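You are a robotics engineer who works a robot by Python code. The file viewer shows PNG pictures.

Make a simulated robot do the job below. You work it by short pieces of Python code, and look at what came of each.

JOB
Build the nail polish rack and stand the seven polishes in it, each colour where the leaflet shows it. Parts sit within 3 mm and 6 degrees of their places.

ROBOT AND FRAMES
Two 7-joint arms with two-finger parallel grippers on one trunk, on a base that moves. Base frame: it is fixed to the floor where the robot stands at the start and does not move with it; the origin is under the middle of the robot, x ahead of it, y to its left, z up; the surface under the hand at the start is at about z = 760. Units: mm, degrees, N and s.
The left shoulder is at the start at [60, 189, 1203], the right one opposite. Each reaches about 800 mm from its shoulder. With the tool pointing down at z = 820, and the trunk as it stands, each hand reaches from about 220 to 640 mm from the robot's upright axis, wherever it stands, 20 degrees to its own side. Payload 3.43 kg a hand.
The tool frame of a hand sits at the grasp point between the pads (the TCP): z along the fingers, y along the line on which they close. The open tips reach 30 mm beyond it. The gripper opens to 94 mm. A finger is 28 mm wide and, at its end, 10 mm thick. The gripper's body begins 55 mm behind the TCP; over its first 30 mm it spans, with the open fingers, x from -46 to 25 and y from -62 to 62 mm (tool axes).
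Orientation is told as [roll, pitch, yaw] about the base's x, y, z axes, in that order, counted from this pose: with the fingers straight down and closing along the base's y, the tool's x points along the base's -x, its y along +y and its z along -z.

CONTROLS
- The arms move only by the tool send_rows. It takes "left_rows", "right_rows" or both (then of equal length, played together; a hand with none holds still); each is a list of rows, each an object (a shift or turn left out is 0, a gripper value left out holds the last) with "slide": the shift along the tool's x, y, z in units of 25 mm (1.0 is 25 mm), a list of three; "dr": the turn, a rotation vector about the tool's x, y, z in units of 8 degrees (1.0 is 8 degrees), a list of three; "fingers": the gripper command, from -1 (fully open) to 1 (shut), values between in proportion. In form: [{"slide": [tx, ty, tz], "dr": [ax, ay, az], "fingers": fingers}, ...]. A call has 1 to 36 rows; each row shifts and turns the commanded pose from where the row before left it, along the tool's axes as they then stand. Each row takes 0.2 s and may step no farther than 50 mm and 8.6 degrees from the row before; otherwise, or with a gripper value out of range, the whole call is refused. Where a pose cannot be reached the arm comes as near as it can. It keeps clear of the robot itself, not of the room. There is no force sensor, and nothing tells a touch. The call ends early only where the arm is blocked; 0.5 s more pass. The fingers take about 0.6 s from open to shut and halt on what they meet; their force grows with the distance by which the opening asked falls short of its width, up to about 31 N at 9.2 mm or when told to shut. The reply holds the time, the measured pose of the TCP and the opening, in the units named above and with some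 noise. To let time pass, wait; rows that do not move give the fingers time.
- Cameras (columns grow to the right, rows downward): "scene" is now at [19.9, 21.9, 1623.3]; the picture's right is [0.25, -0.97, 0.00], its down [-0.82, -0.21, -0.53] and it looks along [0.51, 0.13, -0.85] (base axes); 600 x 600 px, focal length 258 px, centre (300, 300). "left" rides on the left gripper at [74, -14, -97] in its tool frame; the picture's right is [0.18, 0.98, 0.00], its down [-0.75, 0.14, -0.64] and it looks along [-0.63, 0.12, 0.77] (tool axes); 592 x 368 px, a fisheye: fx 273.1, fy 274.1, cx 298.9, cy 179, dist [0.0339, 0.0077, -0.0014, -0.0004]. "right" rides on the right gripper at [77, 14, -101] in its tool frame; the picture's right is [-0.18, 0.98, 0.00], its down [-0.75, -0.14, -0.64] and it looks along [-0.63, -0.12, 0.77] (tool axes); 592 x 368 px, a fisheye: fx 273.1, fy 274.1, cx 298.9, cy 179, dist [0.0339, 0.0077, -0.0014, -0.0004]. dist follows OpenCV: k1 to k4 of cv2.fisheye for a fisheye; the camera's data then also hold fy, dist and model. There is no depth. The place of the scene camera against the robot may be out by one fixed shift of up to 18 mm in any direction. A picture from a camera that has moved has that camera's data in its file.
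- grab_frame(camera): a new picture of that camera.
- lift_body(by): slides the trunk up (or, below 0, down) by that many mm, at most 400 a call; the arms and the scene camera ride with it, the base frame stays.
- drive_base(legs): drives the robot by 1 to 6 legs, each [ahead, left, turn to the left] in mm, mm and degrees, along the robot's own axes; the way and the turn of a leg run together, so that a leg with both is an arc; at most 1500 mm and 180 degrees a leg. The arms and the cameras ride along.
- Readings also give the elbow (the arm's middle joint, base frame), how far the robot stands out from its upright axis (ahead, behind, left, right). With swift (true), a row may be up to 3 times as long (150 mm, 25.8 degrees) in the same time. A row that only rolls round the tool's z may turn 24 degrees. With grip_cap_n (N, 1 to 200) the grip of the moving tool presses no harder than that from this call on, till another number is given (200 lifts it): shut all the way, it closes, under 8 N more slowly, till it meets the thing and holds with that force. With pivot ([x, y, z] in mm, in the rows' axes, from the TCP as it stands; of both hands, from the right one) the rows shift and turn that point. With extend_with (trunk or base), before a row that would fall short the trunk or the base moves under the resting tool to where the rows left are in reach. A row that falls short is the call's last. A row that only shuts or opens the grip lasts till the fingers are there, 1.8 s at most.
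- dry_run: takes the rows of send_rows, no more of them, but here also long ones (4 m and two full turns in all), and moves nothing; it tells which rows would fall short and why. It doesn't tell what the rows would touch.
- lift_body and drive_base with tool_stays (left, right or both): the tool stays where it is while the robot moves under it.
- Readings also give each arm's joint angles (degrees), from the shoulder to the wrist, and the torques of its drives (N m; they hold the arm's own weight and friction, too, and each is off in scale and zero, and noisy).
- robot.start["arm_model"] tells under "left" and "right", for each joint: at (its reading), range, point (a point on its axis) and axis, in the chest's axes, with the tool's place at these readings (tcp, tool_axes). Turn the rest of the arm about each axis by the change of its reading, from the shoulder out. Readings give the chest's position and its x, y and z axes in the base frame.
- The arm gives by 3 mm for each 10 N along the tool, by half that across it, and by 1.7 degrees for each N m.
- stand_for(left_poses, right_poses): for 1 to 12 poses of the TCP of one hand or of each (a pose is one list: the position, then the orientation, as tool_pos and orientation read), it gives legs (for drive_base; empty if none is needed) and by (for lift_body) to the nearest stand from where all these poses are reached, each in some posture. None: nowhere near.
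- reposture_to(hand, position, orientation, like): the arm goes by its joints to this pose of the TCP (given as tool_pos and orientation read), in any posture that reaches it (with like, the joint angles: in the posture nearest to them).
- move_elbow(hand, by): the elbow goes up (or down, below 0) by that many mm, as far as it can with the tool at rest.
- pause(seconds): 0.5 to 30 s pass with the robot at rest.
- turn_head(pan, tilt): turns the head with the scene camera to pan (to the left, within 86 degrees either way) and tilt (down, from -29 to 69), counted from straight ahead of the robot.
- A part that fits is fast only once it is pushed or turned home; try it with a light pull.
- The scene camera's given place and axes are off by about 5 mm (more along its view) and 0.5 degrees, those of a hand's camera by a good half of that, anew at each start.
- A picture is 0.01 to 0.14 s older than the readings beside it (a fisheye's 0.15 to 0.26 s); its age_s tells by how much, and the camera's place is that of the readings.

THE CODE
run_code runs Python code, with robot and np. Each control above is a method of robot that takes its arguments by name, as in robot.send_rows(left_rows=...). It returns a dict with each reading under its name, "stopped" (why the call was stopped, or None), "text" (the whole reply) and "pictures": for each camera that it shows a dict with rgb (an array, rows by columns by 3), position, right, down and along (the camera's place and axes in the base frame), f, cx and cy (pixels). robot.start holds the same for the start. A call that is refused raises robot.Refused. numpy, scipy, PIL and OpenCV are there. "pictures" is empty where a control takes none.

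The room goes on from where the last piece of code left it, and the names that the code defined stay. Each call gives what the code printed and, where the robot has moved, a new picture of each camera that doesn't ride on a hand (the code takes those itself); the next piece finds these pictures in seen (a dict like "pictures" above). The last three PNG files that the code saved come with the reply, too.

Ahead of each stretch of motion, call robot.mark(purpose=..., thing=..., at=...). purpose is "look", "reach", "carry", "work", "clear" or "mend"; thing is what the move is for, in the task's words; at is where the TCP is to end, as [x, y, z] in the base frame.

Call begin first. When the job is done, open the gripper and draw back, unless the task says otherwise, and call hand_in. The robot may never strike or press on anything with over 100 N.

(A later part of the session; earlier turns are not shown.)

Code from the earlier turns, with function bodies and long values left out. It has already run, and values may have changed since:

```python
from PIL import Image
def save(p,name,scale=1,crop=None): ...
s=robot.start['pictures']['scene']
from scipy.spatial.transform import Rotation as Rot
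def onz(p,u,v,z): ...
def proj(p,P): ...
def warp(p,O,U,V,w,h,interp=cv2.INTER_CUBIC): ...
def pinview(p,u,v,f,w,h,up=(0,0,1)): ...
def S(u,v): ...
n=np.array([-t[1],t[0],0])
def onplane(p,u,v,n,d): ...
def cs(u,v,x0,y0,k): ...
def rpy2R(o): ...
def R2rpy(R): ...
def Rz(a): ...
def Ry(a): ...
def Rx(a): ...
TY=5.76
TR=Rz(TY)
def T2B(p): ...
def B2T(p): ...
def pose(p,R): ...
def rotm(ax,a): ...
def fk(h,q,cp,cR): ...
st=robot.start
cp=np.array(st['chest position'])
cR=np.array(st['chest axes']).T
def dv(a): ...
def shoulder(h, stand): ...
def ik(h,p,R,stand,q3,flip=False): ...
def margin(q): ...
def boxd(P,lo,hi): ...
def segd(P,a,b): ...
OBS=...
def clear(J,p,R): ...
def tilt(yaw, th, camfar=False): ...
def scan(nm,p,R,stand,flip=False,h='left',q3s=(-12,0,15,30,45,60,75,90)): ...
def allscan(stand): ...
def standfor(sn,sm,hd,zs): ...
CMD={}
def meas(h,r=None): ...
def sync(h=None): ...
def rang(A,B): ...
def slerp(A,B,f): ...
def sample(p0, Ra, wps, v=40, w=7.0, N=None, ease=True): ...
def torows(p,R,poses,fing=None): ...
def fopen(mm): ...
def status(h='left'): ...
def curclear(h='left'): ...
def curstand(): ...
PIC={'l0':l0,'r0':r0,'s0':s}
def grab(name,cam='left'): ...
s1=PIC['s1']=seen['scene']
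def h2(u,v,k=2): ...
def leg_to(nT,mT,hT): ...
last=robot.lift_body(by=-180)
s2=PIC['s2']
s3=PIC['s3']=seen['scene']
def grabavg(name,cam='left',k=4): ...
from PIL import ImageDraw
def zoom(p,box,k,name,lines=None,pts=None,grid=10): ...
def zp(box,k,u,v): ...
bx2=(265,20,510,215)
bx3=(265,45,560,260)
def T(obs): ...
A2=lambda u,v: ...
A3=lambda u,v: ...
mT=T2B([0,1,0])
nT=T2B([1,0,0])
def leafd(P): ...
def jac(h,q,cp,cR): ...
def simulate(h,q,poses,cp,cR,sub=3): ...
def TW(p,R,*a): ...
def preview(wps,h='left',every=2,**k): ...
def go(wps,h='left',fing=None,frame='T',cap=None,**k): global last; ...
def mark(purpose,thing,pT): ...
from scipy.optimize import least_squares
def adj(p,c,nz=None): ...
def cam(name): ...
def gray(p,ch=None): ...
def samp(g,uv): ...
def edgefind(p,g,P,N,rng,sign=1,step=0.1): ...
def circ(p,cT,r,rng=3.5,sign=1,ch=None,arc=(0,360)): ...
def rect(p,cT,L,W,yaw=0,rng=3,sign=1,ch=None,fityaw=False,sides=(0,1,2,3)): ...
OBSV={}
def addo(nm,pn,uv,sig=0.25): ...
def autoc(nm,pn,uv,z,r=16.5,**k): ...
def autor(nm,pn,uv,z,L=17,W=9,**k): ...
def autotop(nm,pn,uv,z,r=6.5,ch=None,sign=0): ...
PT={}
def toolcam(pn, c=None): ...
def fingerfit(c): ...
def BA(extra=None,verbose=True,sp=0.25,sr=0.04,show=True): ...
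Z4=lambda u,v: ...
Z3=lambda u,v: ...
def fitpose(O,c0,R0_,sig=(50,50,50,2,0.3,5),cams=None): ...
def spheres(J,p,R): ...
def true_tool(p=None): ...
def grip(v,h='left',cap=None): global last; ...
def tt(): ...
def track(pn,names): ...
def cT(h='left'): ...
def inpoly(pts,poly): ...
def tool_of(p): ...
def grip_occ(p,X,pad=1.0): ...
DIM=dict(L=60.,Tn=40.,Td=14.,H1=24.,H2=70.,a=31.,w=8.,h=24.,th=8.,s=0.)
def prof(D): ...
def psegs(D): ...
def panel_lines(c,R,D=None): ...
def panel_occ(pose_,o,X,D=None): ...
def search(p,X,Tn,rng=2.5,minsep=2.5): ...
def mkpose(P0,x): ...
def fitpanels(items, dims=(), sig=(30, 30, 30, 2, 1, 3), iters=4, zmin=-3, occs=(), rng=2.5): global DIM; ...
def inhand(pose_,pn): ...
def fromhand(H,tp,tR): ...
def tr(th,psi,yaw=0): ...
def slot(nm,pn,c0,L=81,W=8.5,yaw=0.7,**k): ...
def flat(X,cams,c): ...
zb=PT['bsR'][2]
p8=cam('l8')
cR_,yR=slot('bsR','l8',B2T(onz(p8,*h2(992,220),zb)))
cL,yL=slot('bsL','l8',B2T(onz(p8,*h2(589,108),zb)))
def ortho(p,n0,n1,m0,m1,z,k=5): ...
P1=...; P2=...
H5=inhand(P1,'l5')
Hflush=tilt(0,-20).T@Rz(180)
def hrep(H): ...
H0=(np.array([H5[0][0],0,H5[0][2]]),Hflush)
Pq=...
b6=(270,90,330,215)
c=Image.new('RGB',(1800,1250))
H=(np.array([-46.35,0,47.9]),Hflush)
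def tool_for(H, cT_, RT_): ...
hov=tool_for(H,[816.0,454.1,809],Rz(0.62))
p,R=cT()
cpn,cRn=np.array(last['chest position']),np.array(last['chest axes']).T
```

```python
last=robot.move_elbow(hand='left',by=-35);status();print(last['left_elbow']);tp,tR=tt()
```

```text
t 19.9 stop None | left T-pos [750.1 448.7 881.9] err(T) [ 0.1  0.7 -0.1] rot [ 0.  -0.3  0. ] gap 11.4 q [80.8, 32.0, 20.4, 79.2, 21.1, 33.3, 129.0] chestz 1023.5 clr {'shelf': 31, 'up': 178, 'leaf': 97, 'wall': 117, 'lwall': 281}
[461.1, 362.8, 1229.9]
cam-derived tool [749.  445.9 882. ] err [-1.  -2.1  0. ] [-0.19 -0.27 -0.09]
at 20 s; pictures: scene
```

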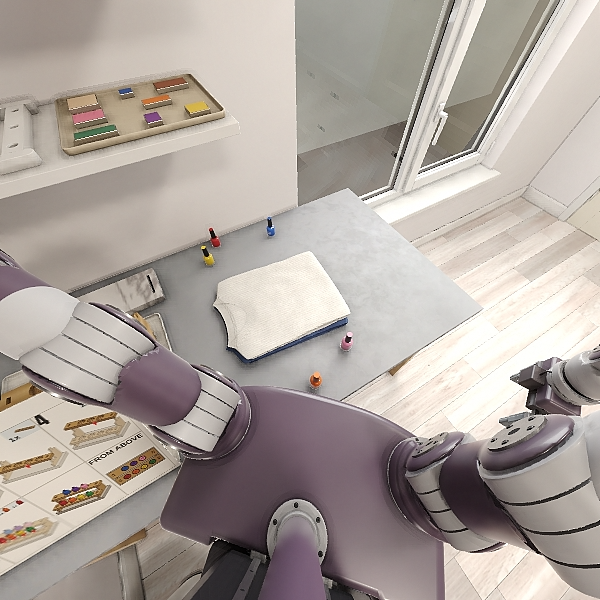

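```python
def jpath(q1,h='left',k=9,pts=None):
    q0=np.array(last[h+'_joint angles']);cpn,cRn=np.array(last['chest position']),np.array(last['chest axes']).T
    for f in np.linspace(0,1,k):
        q=q0+(q1-q0)*f;p,R,P,_=fk(h,q,cpn,cRn);print(round(f,2),B2T(p).round(),'z-axis',(TR.T@R)[:,2].round(2),clear(B2T(P[1:6]),B2T(p),TR.T@R))
tgt=np.array([805,453,888.]);r=ik('left',tgt,hov[1],curstand(),50);print(r[0].round());jpath(r[0],k=5)
o=simulate('left',r[0],sample(*TW(tgt,hov[1]),[TW(*hov)],v=25),cpn,cRn);print(o[-1])
```

```text
[ 77.  31.  50.  31.  13.  51. 141.]
0.0 [749. 447. 882.] z-axis [ 0.35  0.   -0.94] {'shelf': 31, 'up': 178, 'leaf': 97, 'wall': 117, 'lwall': 281}
0.25 [769. 450. 884.] z-axis [ 0.35 -0.   -0.94] {'shelf': 24, 'up': 190, 'leaf': 92, 'wall': 97, 'lwall': 276}
0.5 [786. 452. 885.] z-axis [ 0.35 -0.01 -0.94] {'shelf': 22, 'up': 204, 'leaf': 84, 'wall': 81, 'lwall': 274}
0.75 [798. 453. 886.] z-axis [ 0.35 -0.   -0.94] {'shelf': 24, 'up': 220, 'leaf': 74, 'wall': 68, 'lwall': 274}
1.0 [806. 451. 888.] z-axis [ 0.34  0.   -0.94] {'shelf': 28, 'up': 235, 'leaf': 62, 'wall': 59, 'lwall': 276}
(array([ 75.35834363,  44.83104877,  40.4330689 ,  24.11531706,
        12.00296752,  53.69195917, 144.80912575]), np.float64(3.9382275817135387e-13), np.float64(3.021802492720253e-14), {'shelf': 38, 'up': 259, 'leaf': 40, 'wall': 22, 'lwall': 273})
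at 20 s; pictures: none, as the robot has not moved
```

```python
def repost(pT,RT_,q3,flip=False,h='left'):
    global last
    r=ik(h,np.array(pT,float),RT_,curstand(),q3,flip);p,R=TW(pT,RT_)[:2]
    last=robot.reposture_to(hand=h,position=[float(a) for a in p],orientation=[float(a) for a in R2rpy(R)],like=[float(a) for a in r[0]])
    CMD[h]=(p,R);print('like',r[0].round());status(h)
repost(tgt,hov[1],43);tp,tR=tt()
save(grabavg('l9'),'a.png',2)
```

```text
like [ 77.  33.  43.  40.  14.  48. 140.]
t 21.2 stop None | left T-pos [804.2 453.5 888.9] err(T) [-0.8  0.5  0.9] rot [ 0.  -0.2  0.2] gap 11.4 q [77.7, 40.3, 19.0, 62.4, 15.8, 42.0, 138.0] chestz 1021.8 clr {'shelf': 8, 'up': 194, 'leaf': 72, 'wall': 62, 'lwall': 274}
cam-derived tool [803.6 452.1 888.7] err [-1.4 -0.9  0.7] [-0.14 -0.2   0.04]
at 21 s; pictures: scene, a.png
```

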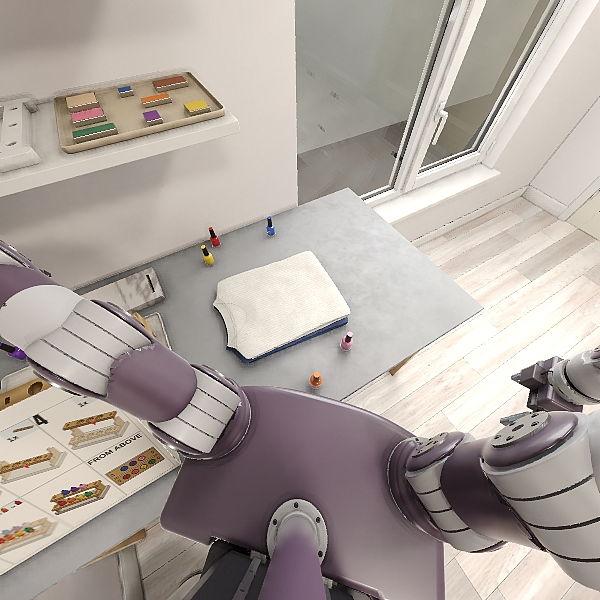

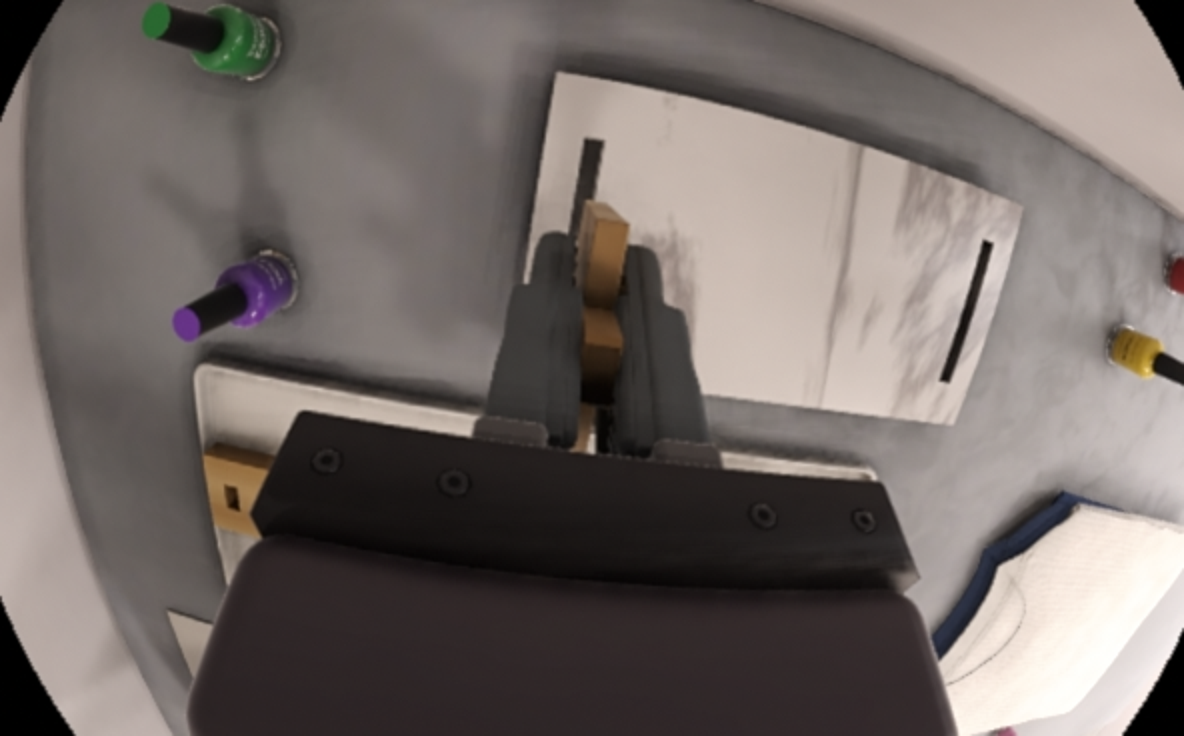

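```python
PIC['s4']=seen['scene'];s4=PIC['s4']
p9=cam('l9')
slot('bsR','l9',B2T(onz(p9,*h2(967,310),zb)))
autor('upsL','l9',h2(232,497),782,yaw=-.9)
autotop('purpletop','l9',h2(187,324),838,r=7);autotop('greentop','l9',h2(156,21),838,r=7)
addo('leafc2','l9',h2(167,609),0.8);addo('basec','l9',h2(955,425),0.6);addo('basec2','l9',h2(1023,206),0.6)
BA(flat,sp=0.4,sr=0.06,show=False)
c=Image.new('RGB',(1600,1200))
c.paste(zoom(s3,(195,205,285,280),8,None,pts=[PT[k] for k in('yellowtop','redtop','bluetop')]),(0,0))
c.paste(zoom(s1,(305,220,395,295),8,None,pts=[PT[k] for k in('yellowtop','redtop','bluetop')]),(800,0))
c.paste(zoom(s1,(185,210,295,285),7,None,pts=[PT[k] for k in('purpletop','basec','basec2','bsR','up1','up2','up3')]),(0,620))
c.paste(zoom(s4,(110,255,200,330),7,None,pts=[PT[k] for k in('basec','basec2','bsR')]),(800,620))
c.save('a.png')
```

```text
bsR l9 [821.92 242.63 786.49] 80.5 8.3 0.5
upsL l9 [643.6 632.2 782. ] 16.7 9.3 -0.9
purpletop l9 [770.9 606.8 838. ] 7.06 0.11
greentop l9 [887.6 628.5 838. ] 7.05 0.11
cal [  3.66  -1.07 -16.76  -0.2   -0.21   0.16] sd [0.32 0.57 1.49 0.09 0.06 0.11] cost 53.4 147 tip [15.1 28.5  1. ]
  l0 [-0.01 -0.02  0.03 -0.01 -0.01  0.01]
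  l1 [-0.17 -0.21 -0.19 -0.01  0.07 -0.05]
  l2 [ 0.35 -0.23  0.13 -0.   -0.06 -0.08]
  l3 [-0.22 -0.23 -0.07 -0.01  0.   -0.  ]
  l4 [-0.26  0.47 -0.29 -0.07  0.02  0.07]
  l5 [ 0.05  0.1   0.12  0.03 -0.01  0.04]
  l7 [ 0.28  0.2   0.59  0.07 -0.02 -0.01]
  l8 [ 1.32  0.45  0.18  0.   -0.05 -0.  ]
  l9 [-1.35 -0.54 -0.5  -0.    0.04  0.  ]
[('leafc', 'l1', [-0.4, -1.9]), ('basec', 'l3', [-0.8, 1.3])]
at 21 s; pictures: a.png
```

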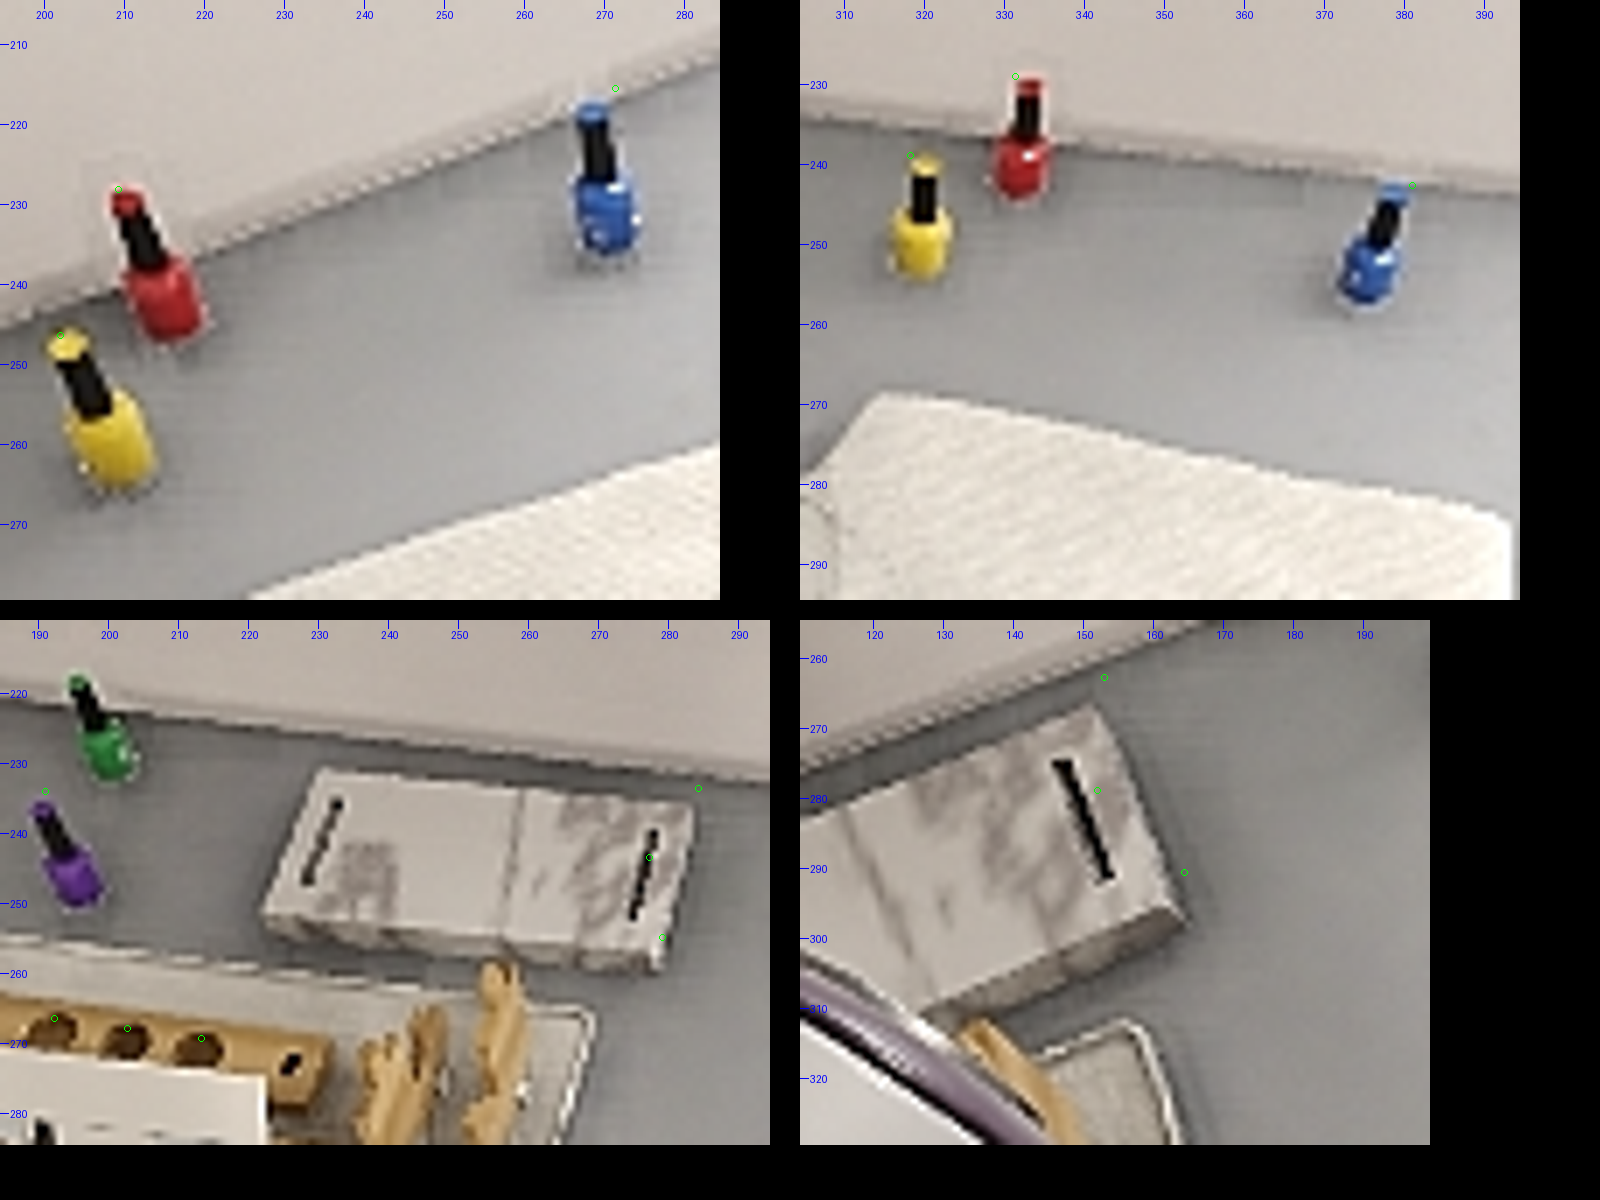

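```python
def pxy(box,k,ox,oy,u,v): return np.array(zp(box,k,u-ox,v-oy))
bA,bB,bC,bD=(195,205),(305,220),(185,210),(110,255)
SO=[(s1,PT['purpletop'],pxy(bC,7,0,620,41,808)),(s1,T2B([885.5,627.5,838]),pxy(bC,7,0,620,77,683)),(s1,PT['bsR'],pxy(bC,7,0,620,643,875)),(s1,T2B([817,454.3,786.5]),pxy(bC,7,0,620,322,842)),(s1,PT['upsR'],pxy(bC,7,0,620,291,1063)),(s1,PT['up1'],pxy(bC,7,0,620,198,1050)),(s1,PT['up2'],pxy(bC,7,0,620,126,1041)),(s1,PT['basec2'],pxy(bC,7,0,620,694,805)),
 (s4,PT['bsR'],pxy(bD,7,800,620,1085,820)),(s4,PT['basec2'],pxy(bD,7,800,620,1095,703)),(s4,PT['basec'],pxy(bD,7,800,620,1172,905))]
def fs(c): return np.r_[np.concatenate([(proj(adj(p,c),X)-uv)/0.4 for p,X,uv in SO]),c/np.array([10,10,12,.5,.5,.5])]
so=least_squares(fs,np.zeros(6));CS=so.x;print(CS.round(2),(so.fun*.4).round(1))
sc=lambda p:adj(p,CS)
print('shelf bottom corner',T([(sc(s1),374.6,186.8),(sc(s2),253.3,212.6),(sc(s3),239.2,134.8)]))
for nn_ in(660,670,680):
    print(nn_,[B2T(onplane(cam('l2'),*h2(u,v),n,nn_)).round() for u,v in[(0,560),(200,632),(950,682),(1184,622)]],[B2T(onplane(sc(p),u,v,n,nn_)).round() for p,u,v in[(s1,50+460/5,90+381/5),(s1,50+1000/5,90+430/5),(s4,30,189)]])
for nm,a,b in[('yellow',pxy(bA,8,0,0,68,343),pxy(bB,8,800,0,925,164)),('red',pxy(bA,8,0,0,125,200),pxy(bB,8,800,0,1029,87)),('blue',pxy(bA,8,0,0,592,111),pxy(bB,8,800,0,1394,192))]:
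    print(nm,B2T(onz(sc(s3),*a,838)).round(),B2T(onz(sc(s1),*b,838)).round())
# forearm thickness from the start picture
p,R,P,Ax=fk('right',st['right_joint angles'],cp,cR);X=sc(s)
im=zoom(X,(335,195,445,350),7,None,lines=[np.array([P[4],P[5],P[6],p])]);d=ImageDraw.Draw(im)
for f,r_ in[(0,42),(.25,40),(.5,38),(.75,35),(1,35)]:
    C=P[4]*(1-f)+P[5]*f;dd=C-X['position'];dd/=np.linalg.norm(dd);e1=np.cross(dd,[0,0,1]);e1/=np.linalg.norm(e1);e2=np.cross(dd,e1);a=np.linspace(0,2*np.pi,40)[:,None]
    d.line([((u-335+.5)*7,(v-195+.5)*7) for u,v in proj(X,C+r_*(np.cos(a)*e1+np.sin(a)*e2))],fill=(0,255,0))
im.save('a.png')
```

```text
[ 12.33 -15.66   2.06  -0.26  -0.48   0.02] [-0.1  0.2 -0.  -0.8  0.2 -0.3  0.  -0.3 -0.1  0.9 -0.3  0.9 -0.5  0.8
  0.  -0.3  0.3 -0.4  0.1  0.   0.2 -0.7  0.5 -0.6  0.1 -0.2 -0.4  0. ]
shelf bottom corner (array([ 665.9,  -87.6, 1211.5]), [2.2, 1.0, 1.7])
660 [array([ 660.,  -38., 1209.]), array([ 660.,   83., 1206.]), array([ 660.,  412., 1207.]), array([ 660.,  675., 1209.])] [array([ 660.,  558., 1218.]), array([ 660.,  246., 1217.]), array([ 660.,  246., 1215.])]
670 [array([ 670.,  -49., 1207.]), array([ 670.,   78., 1203.]), array([ 670.,  422., 1204.]), array([ 670.,  697., 1207.])] [array([ 670.,  567., 1211.]), array([ 670.,  250., 1211.]), array([ 670.,  249., 1211.])]
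680 [array([ 680.,  -61., 1204.]), array([ 680.,   72., 1201.]), array([ 680.,  431., 1202.]), array([ 680.,  719., 1204.])] [array([ 680.,  576., 1205.]), array([ 680.,  254., 1204.]), array([ 680.,  253., 1206.])]
yellow [830.  50. 838.] [831.  53. 838.]
red [896.   2. 838.] [897.   4. 838.]
blue [ 844. -193.  838.] [ 847. -191.  838.]
at 21 s; pictures: a.png
```

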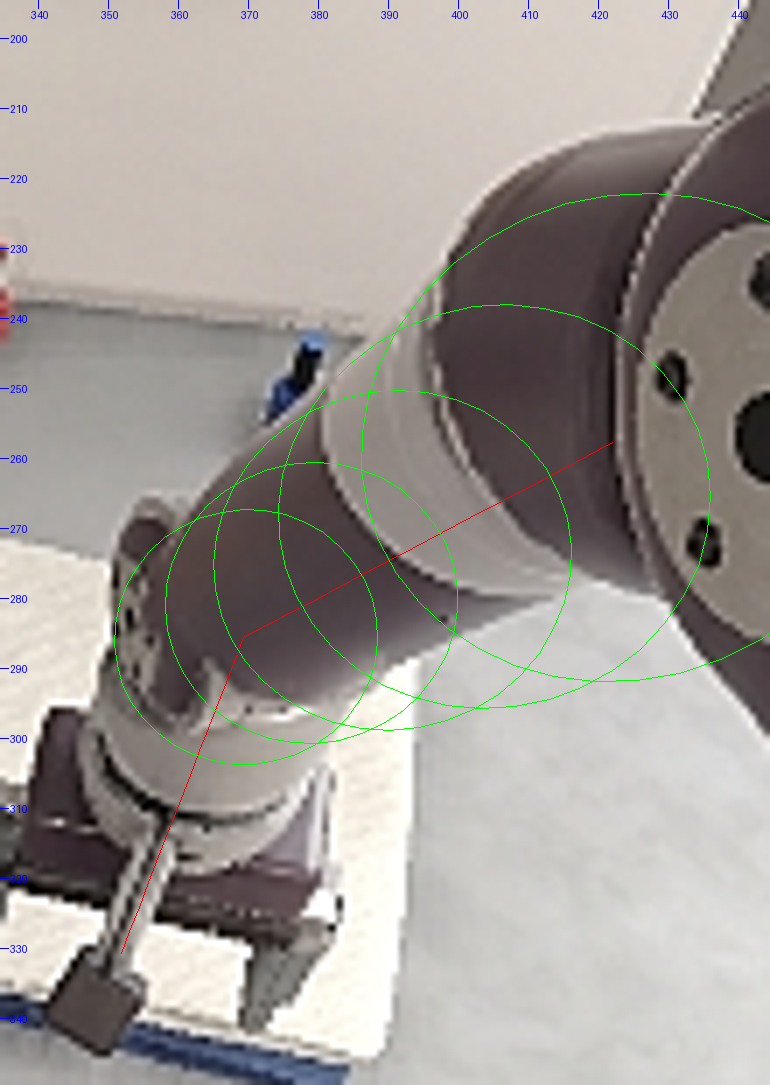

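```python
print('leaf top corner',T([(cam('l2'),*h2(853,33)),(sc(s1),50+866/5-.5,90+929/5-.5)]))
print([T([(sc(s),*cs(*a_,150,250,8)),(cam('l0'),*cs(*b_,190,0,4))]) for a_,b_ in [((328,275),(512,555)),((465,415),(301,330)),((440,682),(428,6))]])
OBS['shelf']=lambda P:boxd(P,[666,-92,1204],[960,800,1300])
def leafd(P):
    Q=P.copy();Q[:,1]=0
    d=np.minimum(segd(Q,[303,0,760],[447,0,1025]),segd(Q,[430,0,970],[485,0,760]))
    return np.hypot(d,np.maximum(np.maximum(312-P[:,1],P[:,1]-730),0))
OBS['leaf']=leafd
def spheres(J,p,R):
    C=[];r=[]
    for a,b,ra,rb in[(0,1,62,62),(1,2,62,60),(2,3,60,48),(3,4,46,39)]:
        for k in np.linspace(0,1,9): C.append(J[a]*(1-k)+J[b]*k);r.append(ra*(1-k)+rb*k)
    for loc,rr in[((0,0,-170),38),((0,0,-135),40),((-10,30,-85),38),((-10,-30,-85),38),((82,-13,-104),24)]:
        C.append(p+R@np.array(loc,float));r.append(rr)
    return np.array(C),np.array(r)
print(curclear())
S0=curstand()
for zs in(S0[3],995):
    for dz in(0,-22): scan(f'{zs:.0f} {dz}',hov[0]+[0,0,dz],hov[1],(*S0[:3],zs),q3s=(5,12,20))
```

```text
leaf top corner (array([ 448.1,  303.8, 1041. ]), [1.5, 1.5])
[(array([428.6, 410.4, 993.4]), [4.2, 4.2]), (array([401.5, 362.4, 948.7]), [4.2, 4.2]), (array([335.1, 384. , 842.9]), [2.4, 2.4])]
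{'shelf': 15, 'up': 194, 'leaf': 82, 'wall': 66, 'lwall': 279}
1022 0 5:shelf14(J4 58,14,45,142) 12:shelf18(J4 53,14,46,142) 20:shelf23(J4 47,13,47,143)
1022 -22 5:shelf26(J4 59,15,42,141) 12:wall26(J4 54,14,43,141) 20:wall26(J4 47,14,45,142)
995 0 5:shelf25(J4 57,13,48,143) 12:wall26(J4 52,13,49,143) 20:wall26(J4 45,13,51,144)
995 -22 5:leaf26(J4 58,14,45,142) 12:wall26(J4 53,14,46,142) 20:wall26(J4 46,13,48,143)
at 21 s; pictures: none, as the robot has not moved
```

```python
def leafd(P):
    Q=P.copy();Q[:,1]=0
    d=np.minimum(segd(Q,[303,0,760],[448,0,1040]),segd(Q,[430,0,970],[485,0,760]))
    return np.hypot(d,np.maximum(np.maximum(306-P[:,1],P[:,1]-730),0))
OBS['leaf']=leafd
def rectpts(cx,cy,a,b,step=3,inset=2.0):
    P=[];Tn=[]
    for sgn in(1,-1):
        for y in np.linspace(-b+inset,b-inset,max(3,int(2*b/step))): P.append((cx+sgn*a,cy+y,0));Tn.append((0,1,0))
        for x in np.linspace(-a+inset,a-inset,max(3,int(2*a/step))): P.append((cx+x,cy+sgn*b,0));Tn.append((1,0,0))
    return np.array(P,float),np.array(Tn,float)
def circpts(cx,cy,r,k=36):
    a=np.linspace(0,2*np.pi,k,endpoint=False);return np.c_[cx+r*np.cos(a),cy+r*np.sin(a),0*a],np.c_[-np.sin(a),np.cos(a),0*a]
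def cat(L): return np.concatenate([x[0] for x in L]),np.concatenate([x[1] for x in L])
BD=dict(a=65.,b=125.4,s=105.3,sl=40.1,sw=4.15)
def basemodel(D): return cat([rectpts(0,0,65,125.4,5),rectpts(0,105.3,40.1,4.15),rectpts(0,-105.3,40.1,4.15)])
def fitflat(p,model,pose_,occ=None,sig=(10,10,3,.3,.3,2),rng=3,name=None,verbose=True,useg=True):
    Lc,Tl=model;x=np.zeros(6)
    for it in range(4):
        c,R=mkpose(pose_,x);X=Lc@R.T+c;vis=~grip_occ(p,X) if useg else np.ones(len(X),bool)
        if occ: vis&=~occ(p,X)
        e,nr,g=search(p,X[vis],(Tl@R.T)[vis],rng if it<2 else 1.5);ok=g>7;L_=Lc[vis][ok];e,nr,w=e[ok],nr[ok],np.minimum(g[ok],30)/30
        def f(x):
            c,R=mkpose(pose_,x);r=((proj(p,L_@R.T+c)-e)*nr).sum(1)*w/0.4;return np.r_[np.sign(r)*np.sqrt(2*np.log1p(r*r/2)),x/np.array(sig)]
        so=least_squares(f,x);x=so.x
    c,R=mkpose(pose_,x);sd=np.sqrt(np.diag(np.linalg.inv(so.jac.T@so.jac)))
    if verbose: print('flat',B2T(c).round(2),np.degrees(Rot.from_matrix(TR.T@R).as_rotvec()).round(2),'sd',sd.round(2),len(e),'rms',round(float(np.sqrt(np.mean(so.fun**2))),2))
    if name:
        im=Image.fromarray(p['rgb']).resize((592*3,368*3),Image.BICUBIC);d=ImageDraw.Draw(im)
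        for u,v in (proj(p,L_@R.T+c)+.5)*3: d.ellipse([u-1,v-1,u+1,v+1],fill=(255,0,0))
        im.save(name)
    return c,R
BM=basemodel(BD)
BASE=(T2B([818.5,348.8,786.5]),Rz(TY+0.6))
def heldocc(p,X): return panel_occ(fromhand(H,*tool_of(p)),p['position'],X,{**DIM,'th':10,'L':61.5,'Td':17})
for pn in('l8','l9'): Bq=fitflat(cam(pn),BM,BASE,heldocc,name='a.png')
def servo(pn,Bq,local,H,Rl=np.eye(3)):
    # commanded pose (T frame) that puts the held part at 'local' of the fitted object
    p=cam(pn);tp,tR=tool_of(p);cg=Bq[0]+Bq[1]@np.array(local,float);Rg=Bq[1]@Rl@H[1].T;pg=cg-Rg@H[0]
    c0,R0c=PIC[pn]['cmd'];dR=Rg@tR.T
    cur=fromhand(H,tp,tR);print('part now in object frame',((cur[0]-Bq[0])@Bq[1]).round(2),'rot',np.degrees(Rot.from_matrix(Rl.T@Bq[1].T@cur[1]).as_rotvec()).round(2))
    return B2T(c0+pg-tp),TR.T@dR@R0c
g=servo('l9',Bq,[0,105.3,22],H);print(g[0],hov[0])
```

```text
flat [817.93 349.25 787.53] [0.18 0.01 0.7 ] sd [0.06 0.04 0.18 0.1  0.13 0.04] 223 rms 0.34
flat [818.94 348.94 788.43] [0.35 0.01 0.64] sd [0.06 0.06 0.24 0.13 0.13 0.04] 195 rms 0.32
part now in object frame [-42.56 103.01  38.16] rot [-0.49 -0.17  0.03]
[847.71478403 455.32837283 871.7707416 ] [843.17039727 454.39402347 869.86391018]
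at 21 s; pictures: a.png
```

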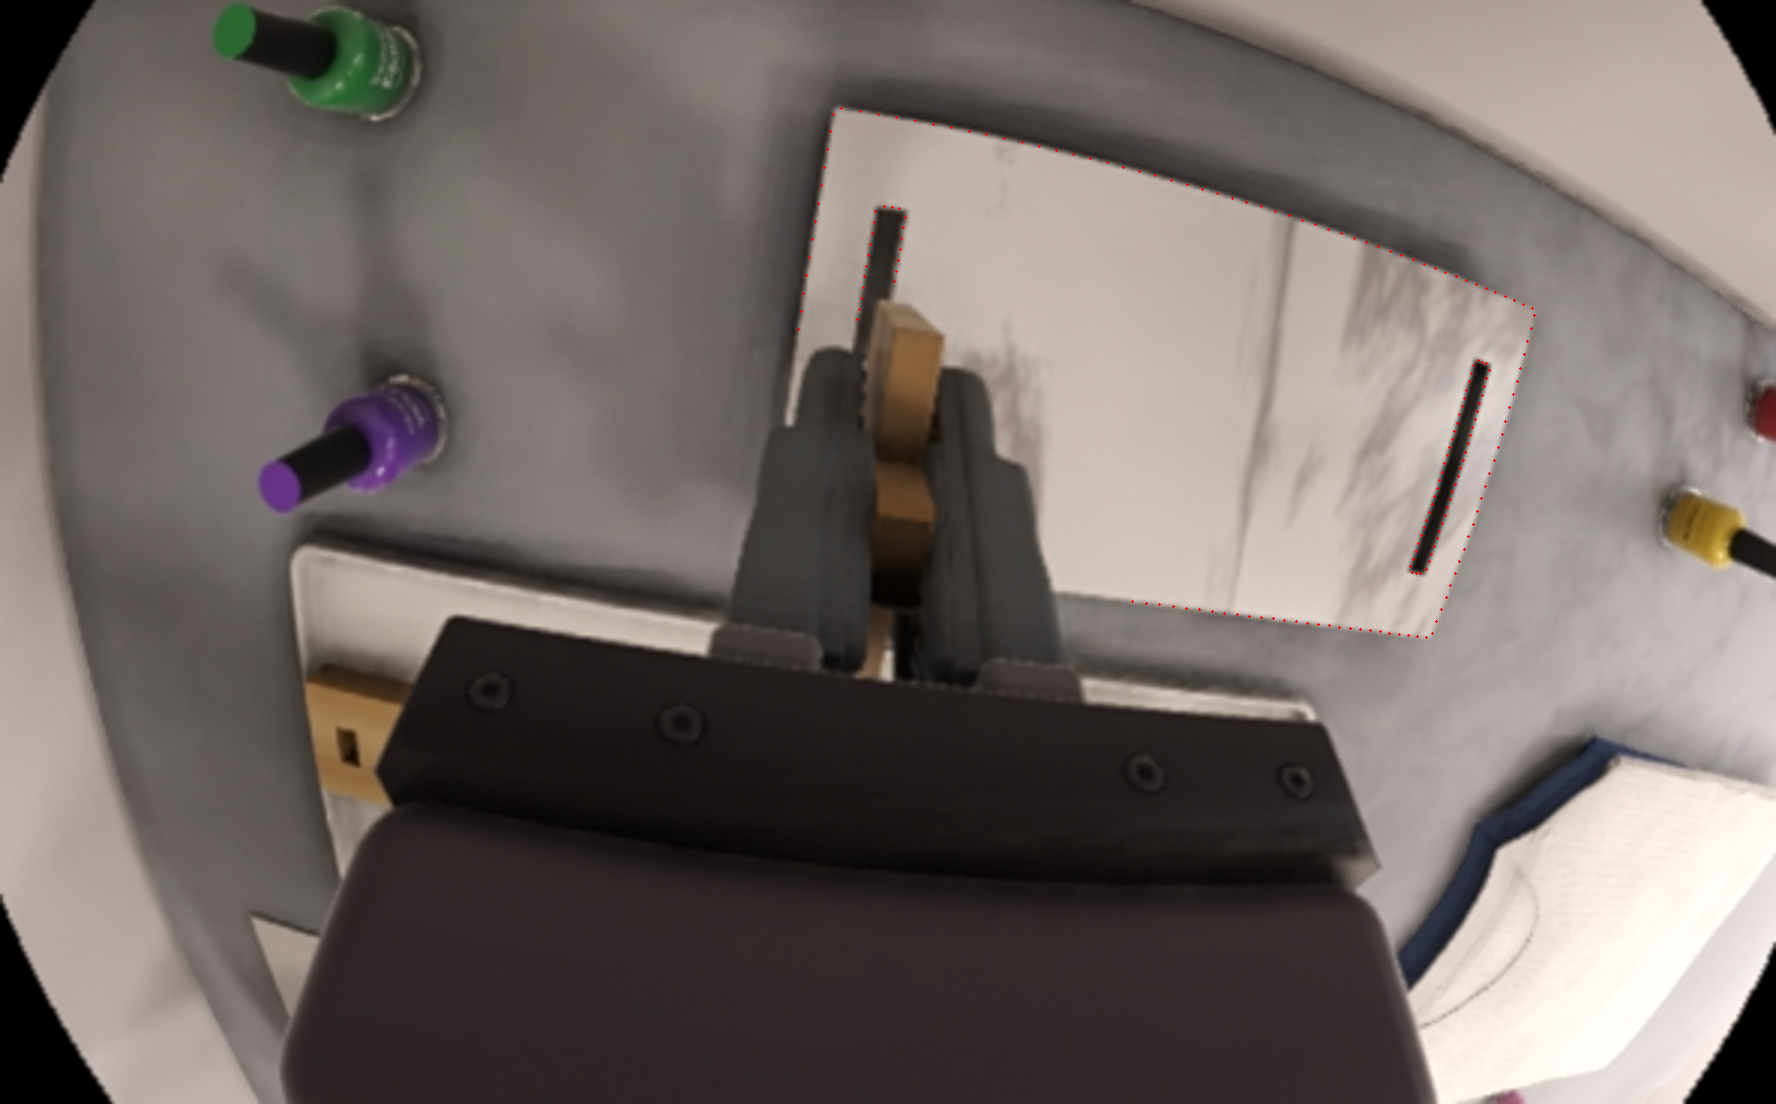

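```python
SG=(10,10,1.0,.08,.08,2)
Bq=fitflat(cam('l9'),BM,BASE,heldocc,sig=SG)
g=servo('l9',Bq,[0,105.3,22],H)
go([g],v=14);tt();grabavg('l10')
Bq=fitflat(cam('l10'),BM,BASE,heldocc,sig=SG,name='a.png')
Pq=fitpanels([(fromhand(H,*tool_of(cam('l10'))),['l10'])],sig=(1,.3,.7,.3,.3,.3))[0];hrep(inhand(Pq,'l10'))
g=servo('l10',Bq,[0,105.3,22],H);print(g[0]-cT()[0])
```

```text
flat [818.98 348.99 787.97] [0.08 0.02 0.59] sd [0.05 0.06 0.15 0.07 0.07 0.04] 195 rms 0.36
part now in object frame [-42.7  102.76  39.08] rot [-0.23 -0.18  0.07]
t 22.7 stop None | left T-pos [847.6 454.9 870.4] err(T) [-0.2 -0.8 -0.4] rot [ 0.1 -0.1  0.3] gap 11.4 q [75.3, 52.6, 13.2, 50.4, 13.0, 46.9, 143.0] chestz 1021.8 clr {'shelf': 19, 'up': 226, 'leaf': 35, 'wall': 22, 'lwall': 278}
cam-derived tool [847.6 453.3 869.2] err [-0.3 -2.4 -1.6] [ 0.   -0.17  0.05]
flat [817.68 349.28 785.33] [0.03 0.03 0.62] sd [0.05 0.2  0.24 0.08 0.07 0.04] 139 rms 0.41
panel [819.69 453.23 808.02] [0.55 0.17 0.57] sd [0.16 0.22 0.55 0.15 0.15 0.23]
{'L': np.float64(59.64), 'Tn': 40.0, 'Td': 14.0, 'H1': np.float64(22.07), 'H2': np.float64(67.52), 'a': np.float64(30.99), 'w': np.float64(7.78), 'h': np.float64(22.15), 'th': np.float64(7.46), 's': np.float64(0.37)} [('l10', 20)] rms 0.67
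in hand [-47.1    0.07  47.96] rot about panel axes [ 0.33  0.15 -0.02] y at tenon ends [np.float64(-0.04), np.float64(-0.01)] y at far corner 0.09 tab 0.59
part now in object frame [  3.81 104.    22.96] rot [ 0.2  -0.02 -0.03]
[-3.81012809  1.48123516 -0.96055655]
at 23 s; pictures: scene, a.png
```

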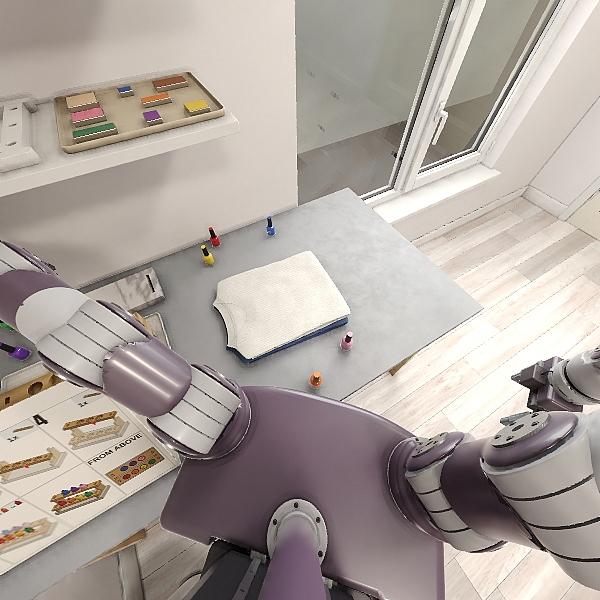

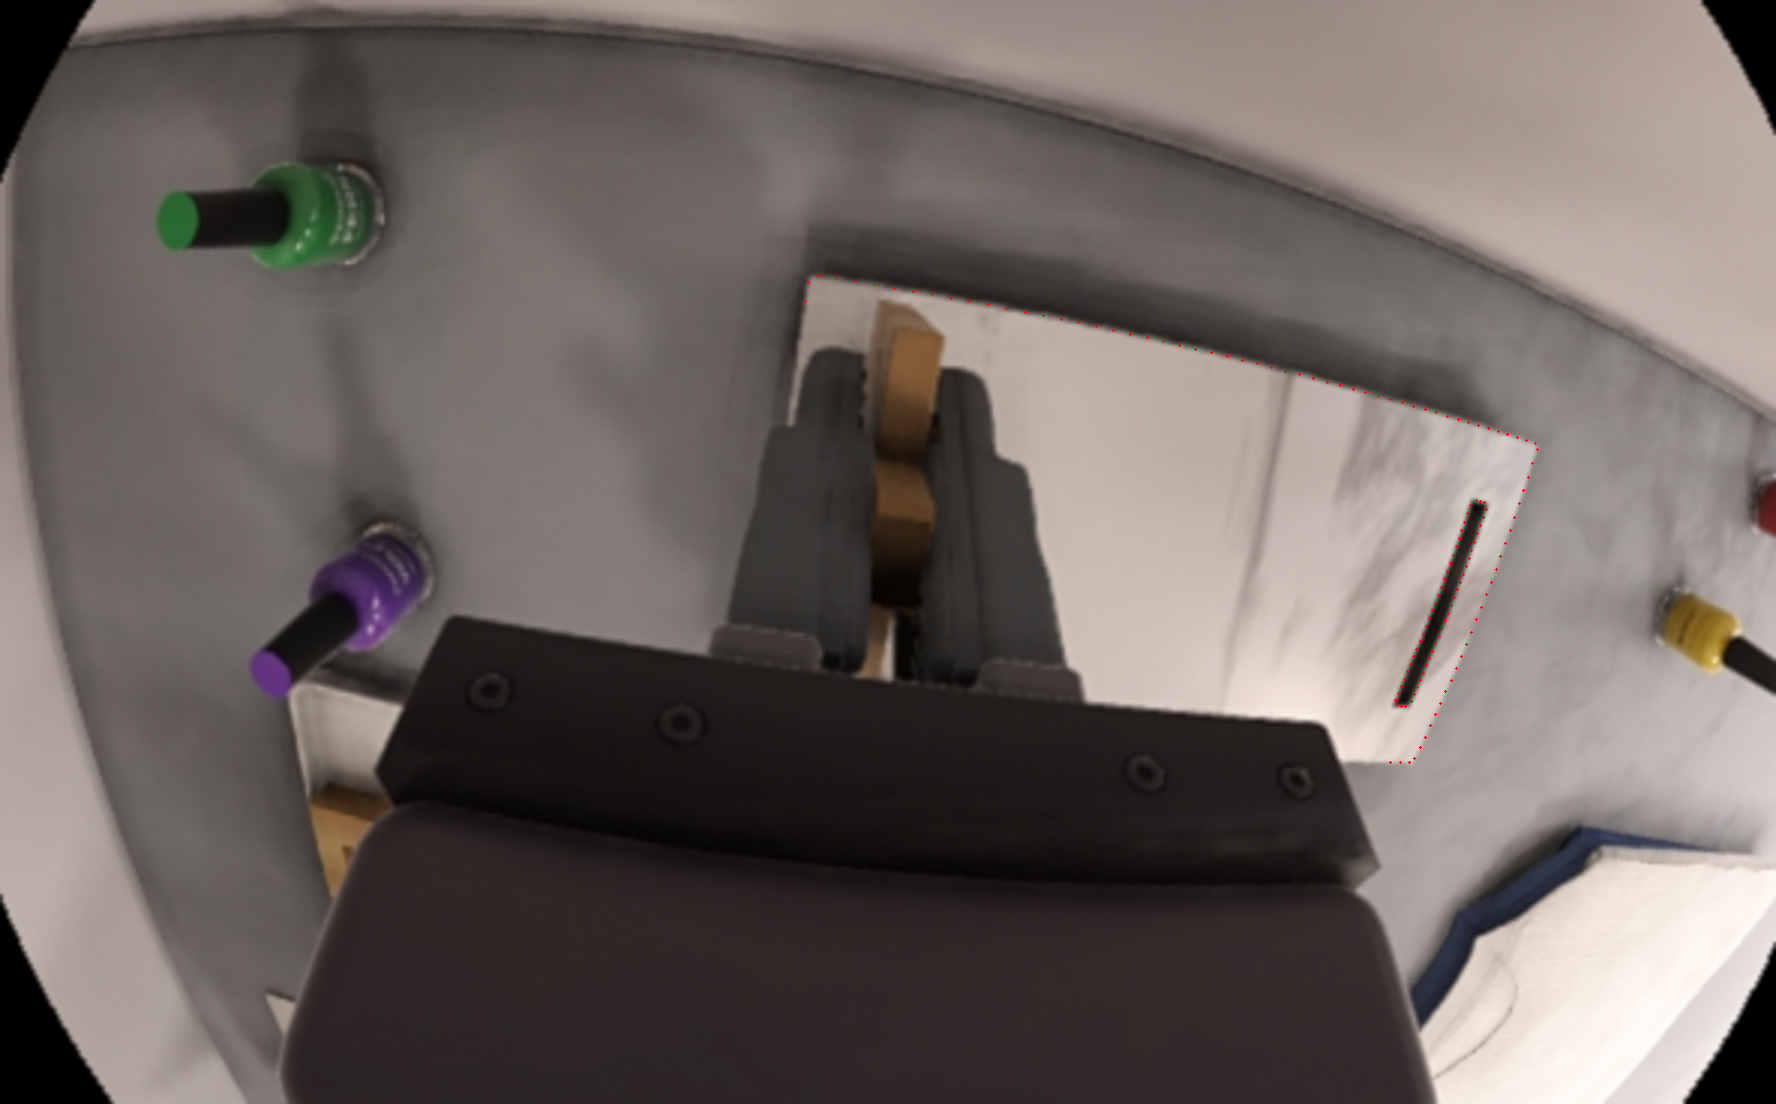

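```python
H=(np.array([-46.7,0,47.9]),Hflush)
g=servo('l10',Bq,[0,105.3,19.5],H)
go([(g[0],cT()[1])],v=3);tt();grabavg('l11')
Bq=fitflat(cam('l11'),BM,BASE,heldocc,sig=SG)
g=servo('l11',Bq,[0,105.3,19.5],H);print(g[0]-cT()[0])
def baselines(B): 
    r=lambda cx,cy,a,b:np.array([(cx-a,cy-b,0),(cx+a,cy-b,0),(cx+a,cy+b,0),(cx-a,cy+b,0),(cx-a,cy-b,0)])@B[1].T+B[0]
    return [(x,(0,255,0)) for x in(r(0,0,65,125.4),r(0,105.3,40.1,4.15),r(0,-105.3,40.1,4.15))]
bb=(250,75,340,160)
c=Image.new('RGB',(1800,850));c.paste(zoom(cam('l11'),bb,10,None),(0,0));c.paste(zoom(cam('l11'),bb,10,None,baselines(Bq)+panel_lines(*fromhand(H,*tool_of(cam('l11'))))),(900,0));c.save('a.png')
```

```text
part now in object frame [  3.48 104.    22.84] rot [ 0.2  -0.02 -0.03]
t 23.7 stop None | left T-pos [845.  458.4 865.1] err(T) [ 0.6  1.2 -2.4] rot [-0.  -0.1  0.3] gap 11.4 q [75.8, 52.2, 13.7, 51.1, 13.4, 46.2, 142.2] chestz 1021.8 clr {'shelf': 21, 'up': 225, 'leaf': 35, 'wall': 26, 'lwall': 274}
cam-derived tool [843.3 457.1 866.6] err [-1.1 -0.2 -0.9] [-0.09 -0.09  0.09]
flat [816.36 350.99 786.33] [0.01 0.07 0.64] sd [0.05 0.18 0.22 0.08 0.07 0.04] 141 rms 0.35
part now in object frame [  0.48 105.92  19.26] rot [ 0.12  0.01 -0.  ]
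[-0.49203498 -0.49691923  0.24411347]
at 24 s; pictures: scene, a.png
```

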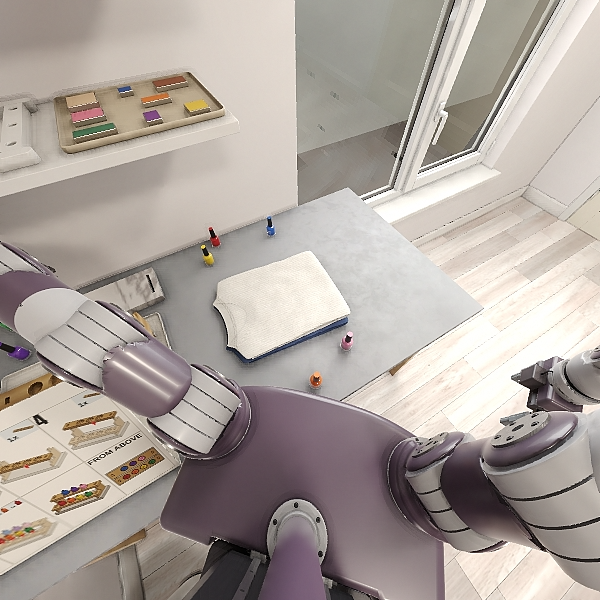

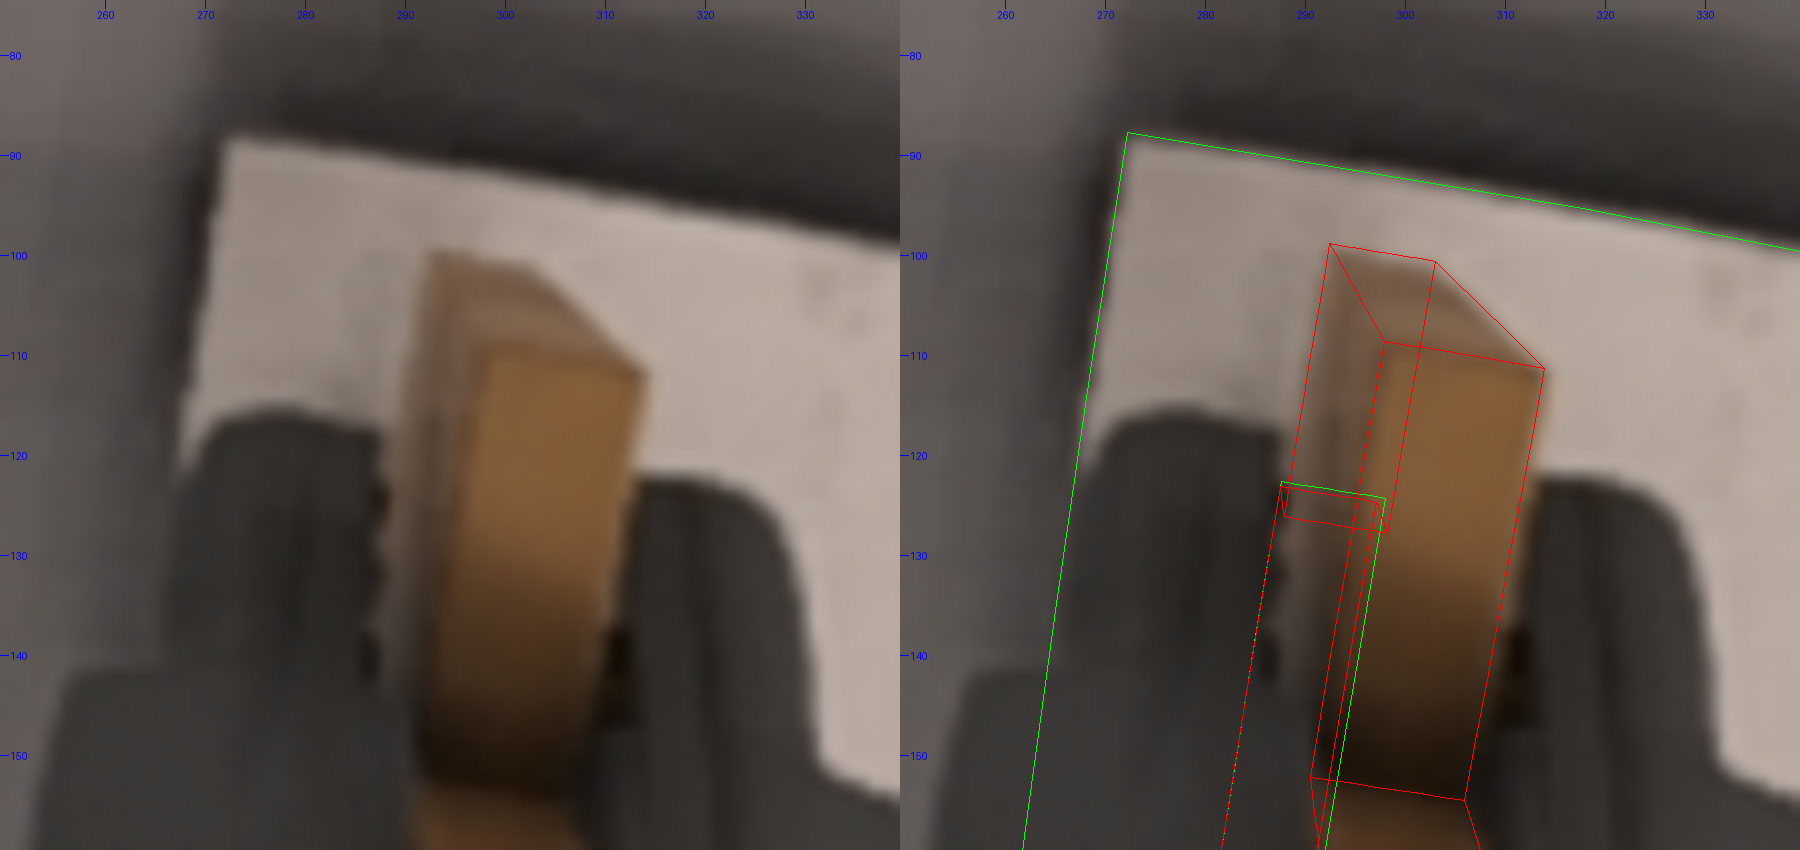

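```python
def rel(pn,local=(0,105.3,0),sig=None):
    global Bq
    grabavg(pn);Bq=fitflat(cam(pn),BM,BASE,heldocc,sig=sig or (10,10,2,.08,.08,2));return servo(pn,Bq,local,H)
p,R=cT()
go([(p+[-0.3,-0.5,-2],R,2),(p+[-0.3,-0.5,-8],R,2)],ease=False);tt()
g=rel('l12')
```

```text
t 24.9 stop None | left T-pos [844.3 456.3 859.5] err(T) [ 0.2 -0.4  0. ] rot [-0.   0.   0.4] gap 11.4 q [75.7, 52.7, 14.0, 51.1, 13.5, 45.6, 142.2] chestz 1021.8 clr {'shelf': 24, 'up': 228, 'leaf': 34, 'wall': 26, 'lwall': 276}
cam-derived tool [842.8 455.2 860.2] err [-1.3 -1.5  0.7] [-0.11 -0.07  0.18]
flat [816.81 349.27 785.59] [0.01 0.07 0.76] sd [0.05 0.16 0.21 0.08 0.07 0.03] 142 rms 0.32
part now in object frame [ -0.26 105.72  13.64] rot [ 0.1   0.05 -0.03]
at 25 s; pictures: scene
```

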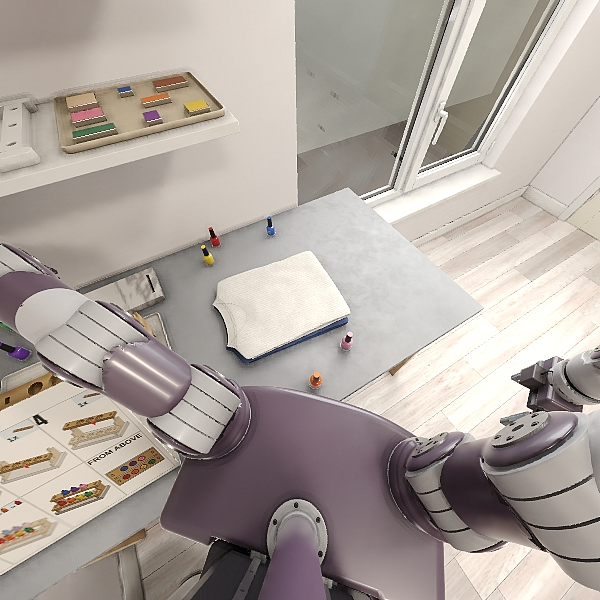

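```python
print(last['left_joint torques'])
p,R=cT()
go([(p+[0.2,-1.2,0],R,0.6)],ease=False);print(last['left_joint torques'])
g=rel('l13')
```

```text
[1.08, -17.48, -13.08, -5.73, -0.05, -0.13, 0.05]
t 25.6 stop None | left T-pos [844.  455.3 860.8] err(T) [-0.3 -0.2  1.3] rot [ 0.1 -0.2 -0. ] gap 11.4 q [75.5, 52.3, 14.3, 51.5, 13.5, 45.0, 142.1] chestz 1021.8 clr {'shelf': 23, 'up': 227, 'leaf': 35, 'wall': 26, 'lwall': 277}
[0.91, -17.62, -12.05, -4.96, 0.26, 0.23, 0.16]
flat [817.87 349.98 785.75] [0.02 0.02 0.58] sd [0.05 0.16 0.21 0.08 0.07 0.03] 142 rms 0.29
part now in object frame [ -0.37 105.38  13.12] rot [ 0.28  0.01 -0.04]
at 26 s; pictures: scene
```

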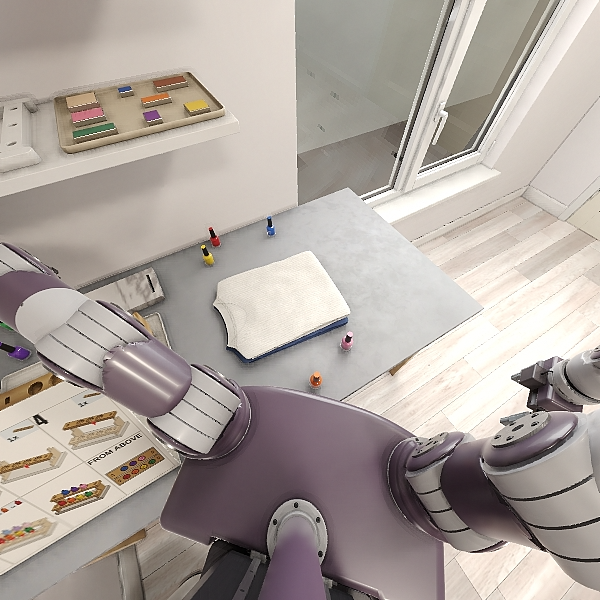

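```python
p,R=cT()
go([(p+[0.2,0,-4],R,2)],ease=False);print(last['left_joint torques'])
g=rel('l14')
Pq=fitpanels([(fromhand(H,*tool_of(cam('l14'))),['l14'])],sig=(1,.3,.7,.3,.3,.3))[0];hrep(inhand(Pq,'l14'))
```

```text
t 26.4 stop None | left T-pos [845.3 456.  859.5] err(T) [0.9 0.4 4. ] rot [0.1 0.1 0.1] gap 11.4 q [75.5, 52.9, 14.0, 51.0, 13.2, 45.4, 142.5] chestz 1021.9 clr {'shelf': 24, 'up': 229, 'leaf': 34, 'wall': 25, 'lwall': 277}
[1.37, -13.65, -8.66, -3.5, -0.31, 0.66, 0.16]
flat [817.46 349.8  785.3 ] [0.02 0.06 0.68] sd [0.05 0.15 0.21 0.08 0.07 0.03] 142 rms 0.34
part now in object frame [-1.0000e-01  1.0477e+02  1.2550e+01] rot [0.38 0.14 0.01]
panel [815.77 454.49 797.58] [0.75 0.33 0.69] sd [0.16 0.23 0.55 0.18 0.15 0.24]
{'L': np.float64(59.64), 'Tn': 40.0, 'Td': 14.0, 'H1': np.float64(22.07), 'H2': np.float64(67.52), 'a': np.float64(30.99), 'w': np.float64(7.78), 'h': np.float64(22.15), 'th': np.float64(7.46), 's': np.float64(0.37)} [('l14', 20)] rms 0.69
in hand [-47.15   0.06  48.07] rot about panel axes [0.35 0.12 0.01] y at tenon ends [np.float64(-0.03), np.float64(-0.04)] y at far corner 0.05 tab 0.61
at 26 s; pictures: scene
```

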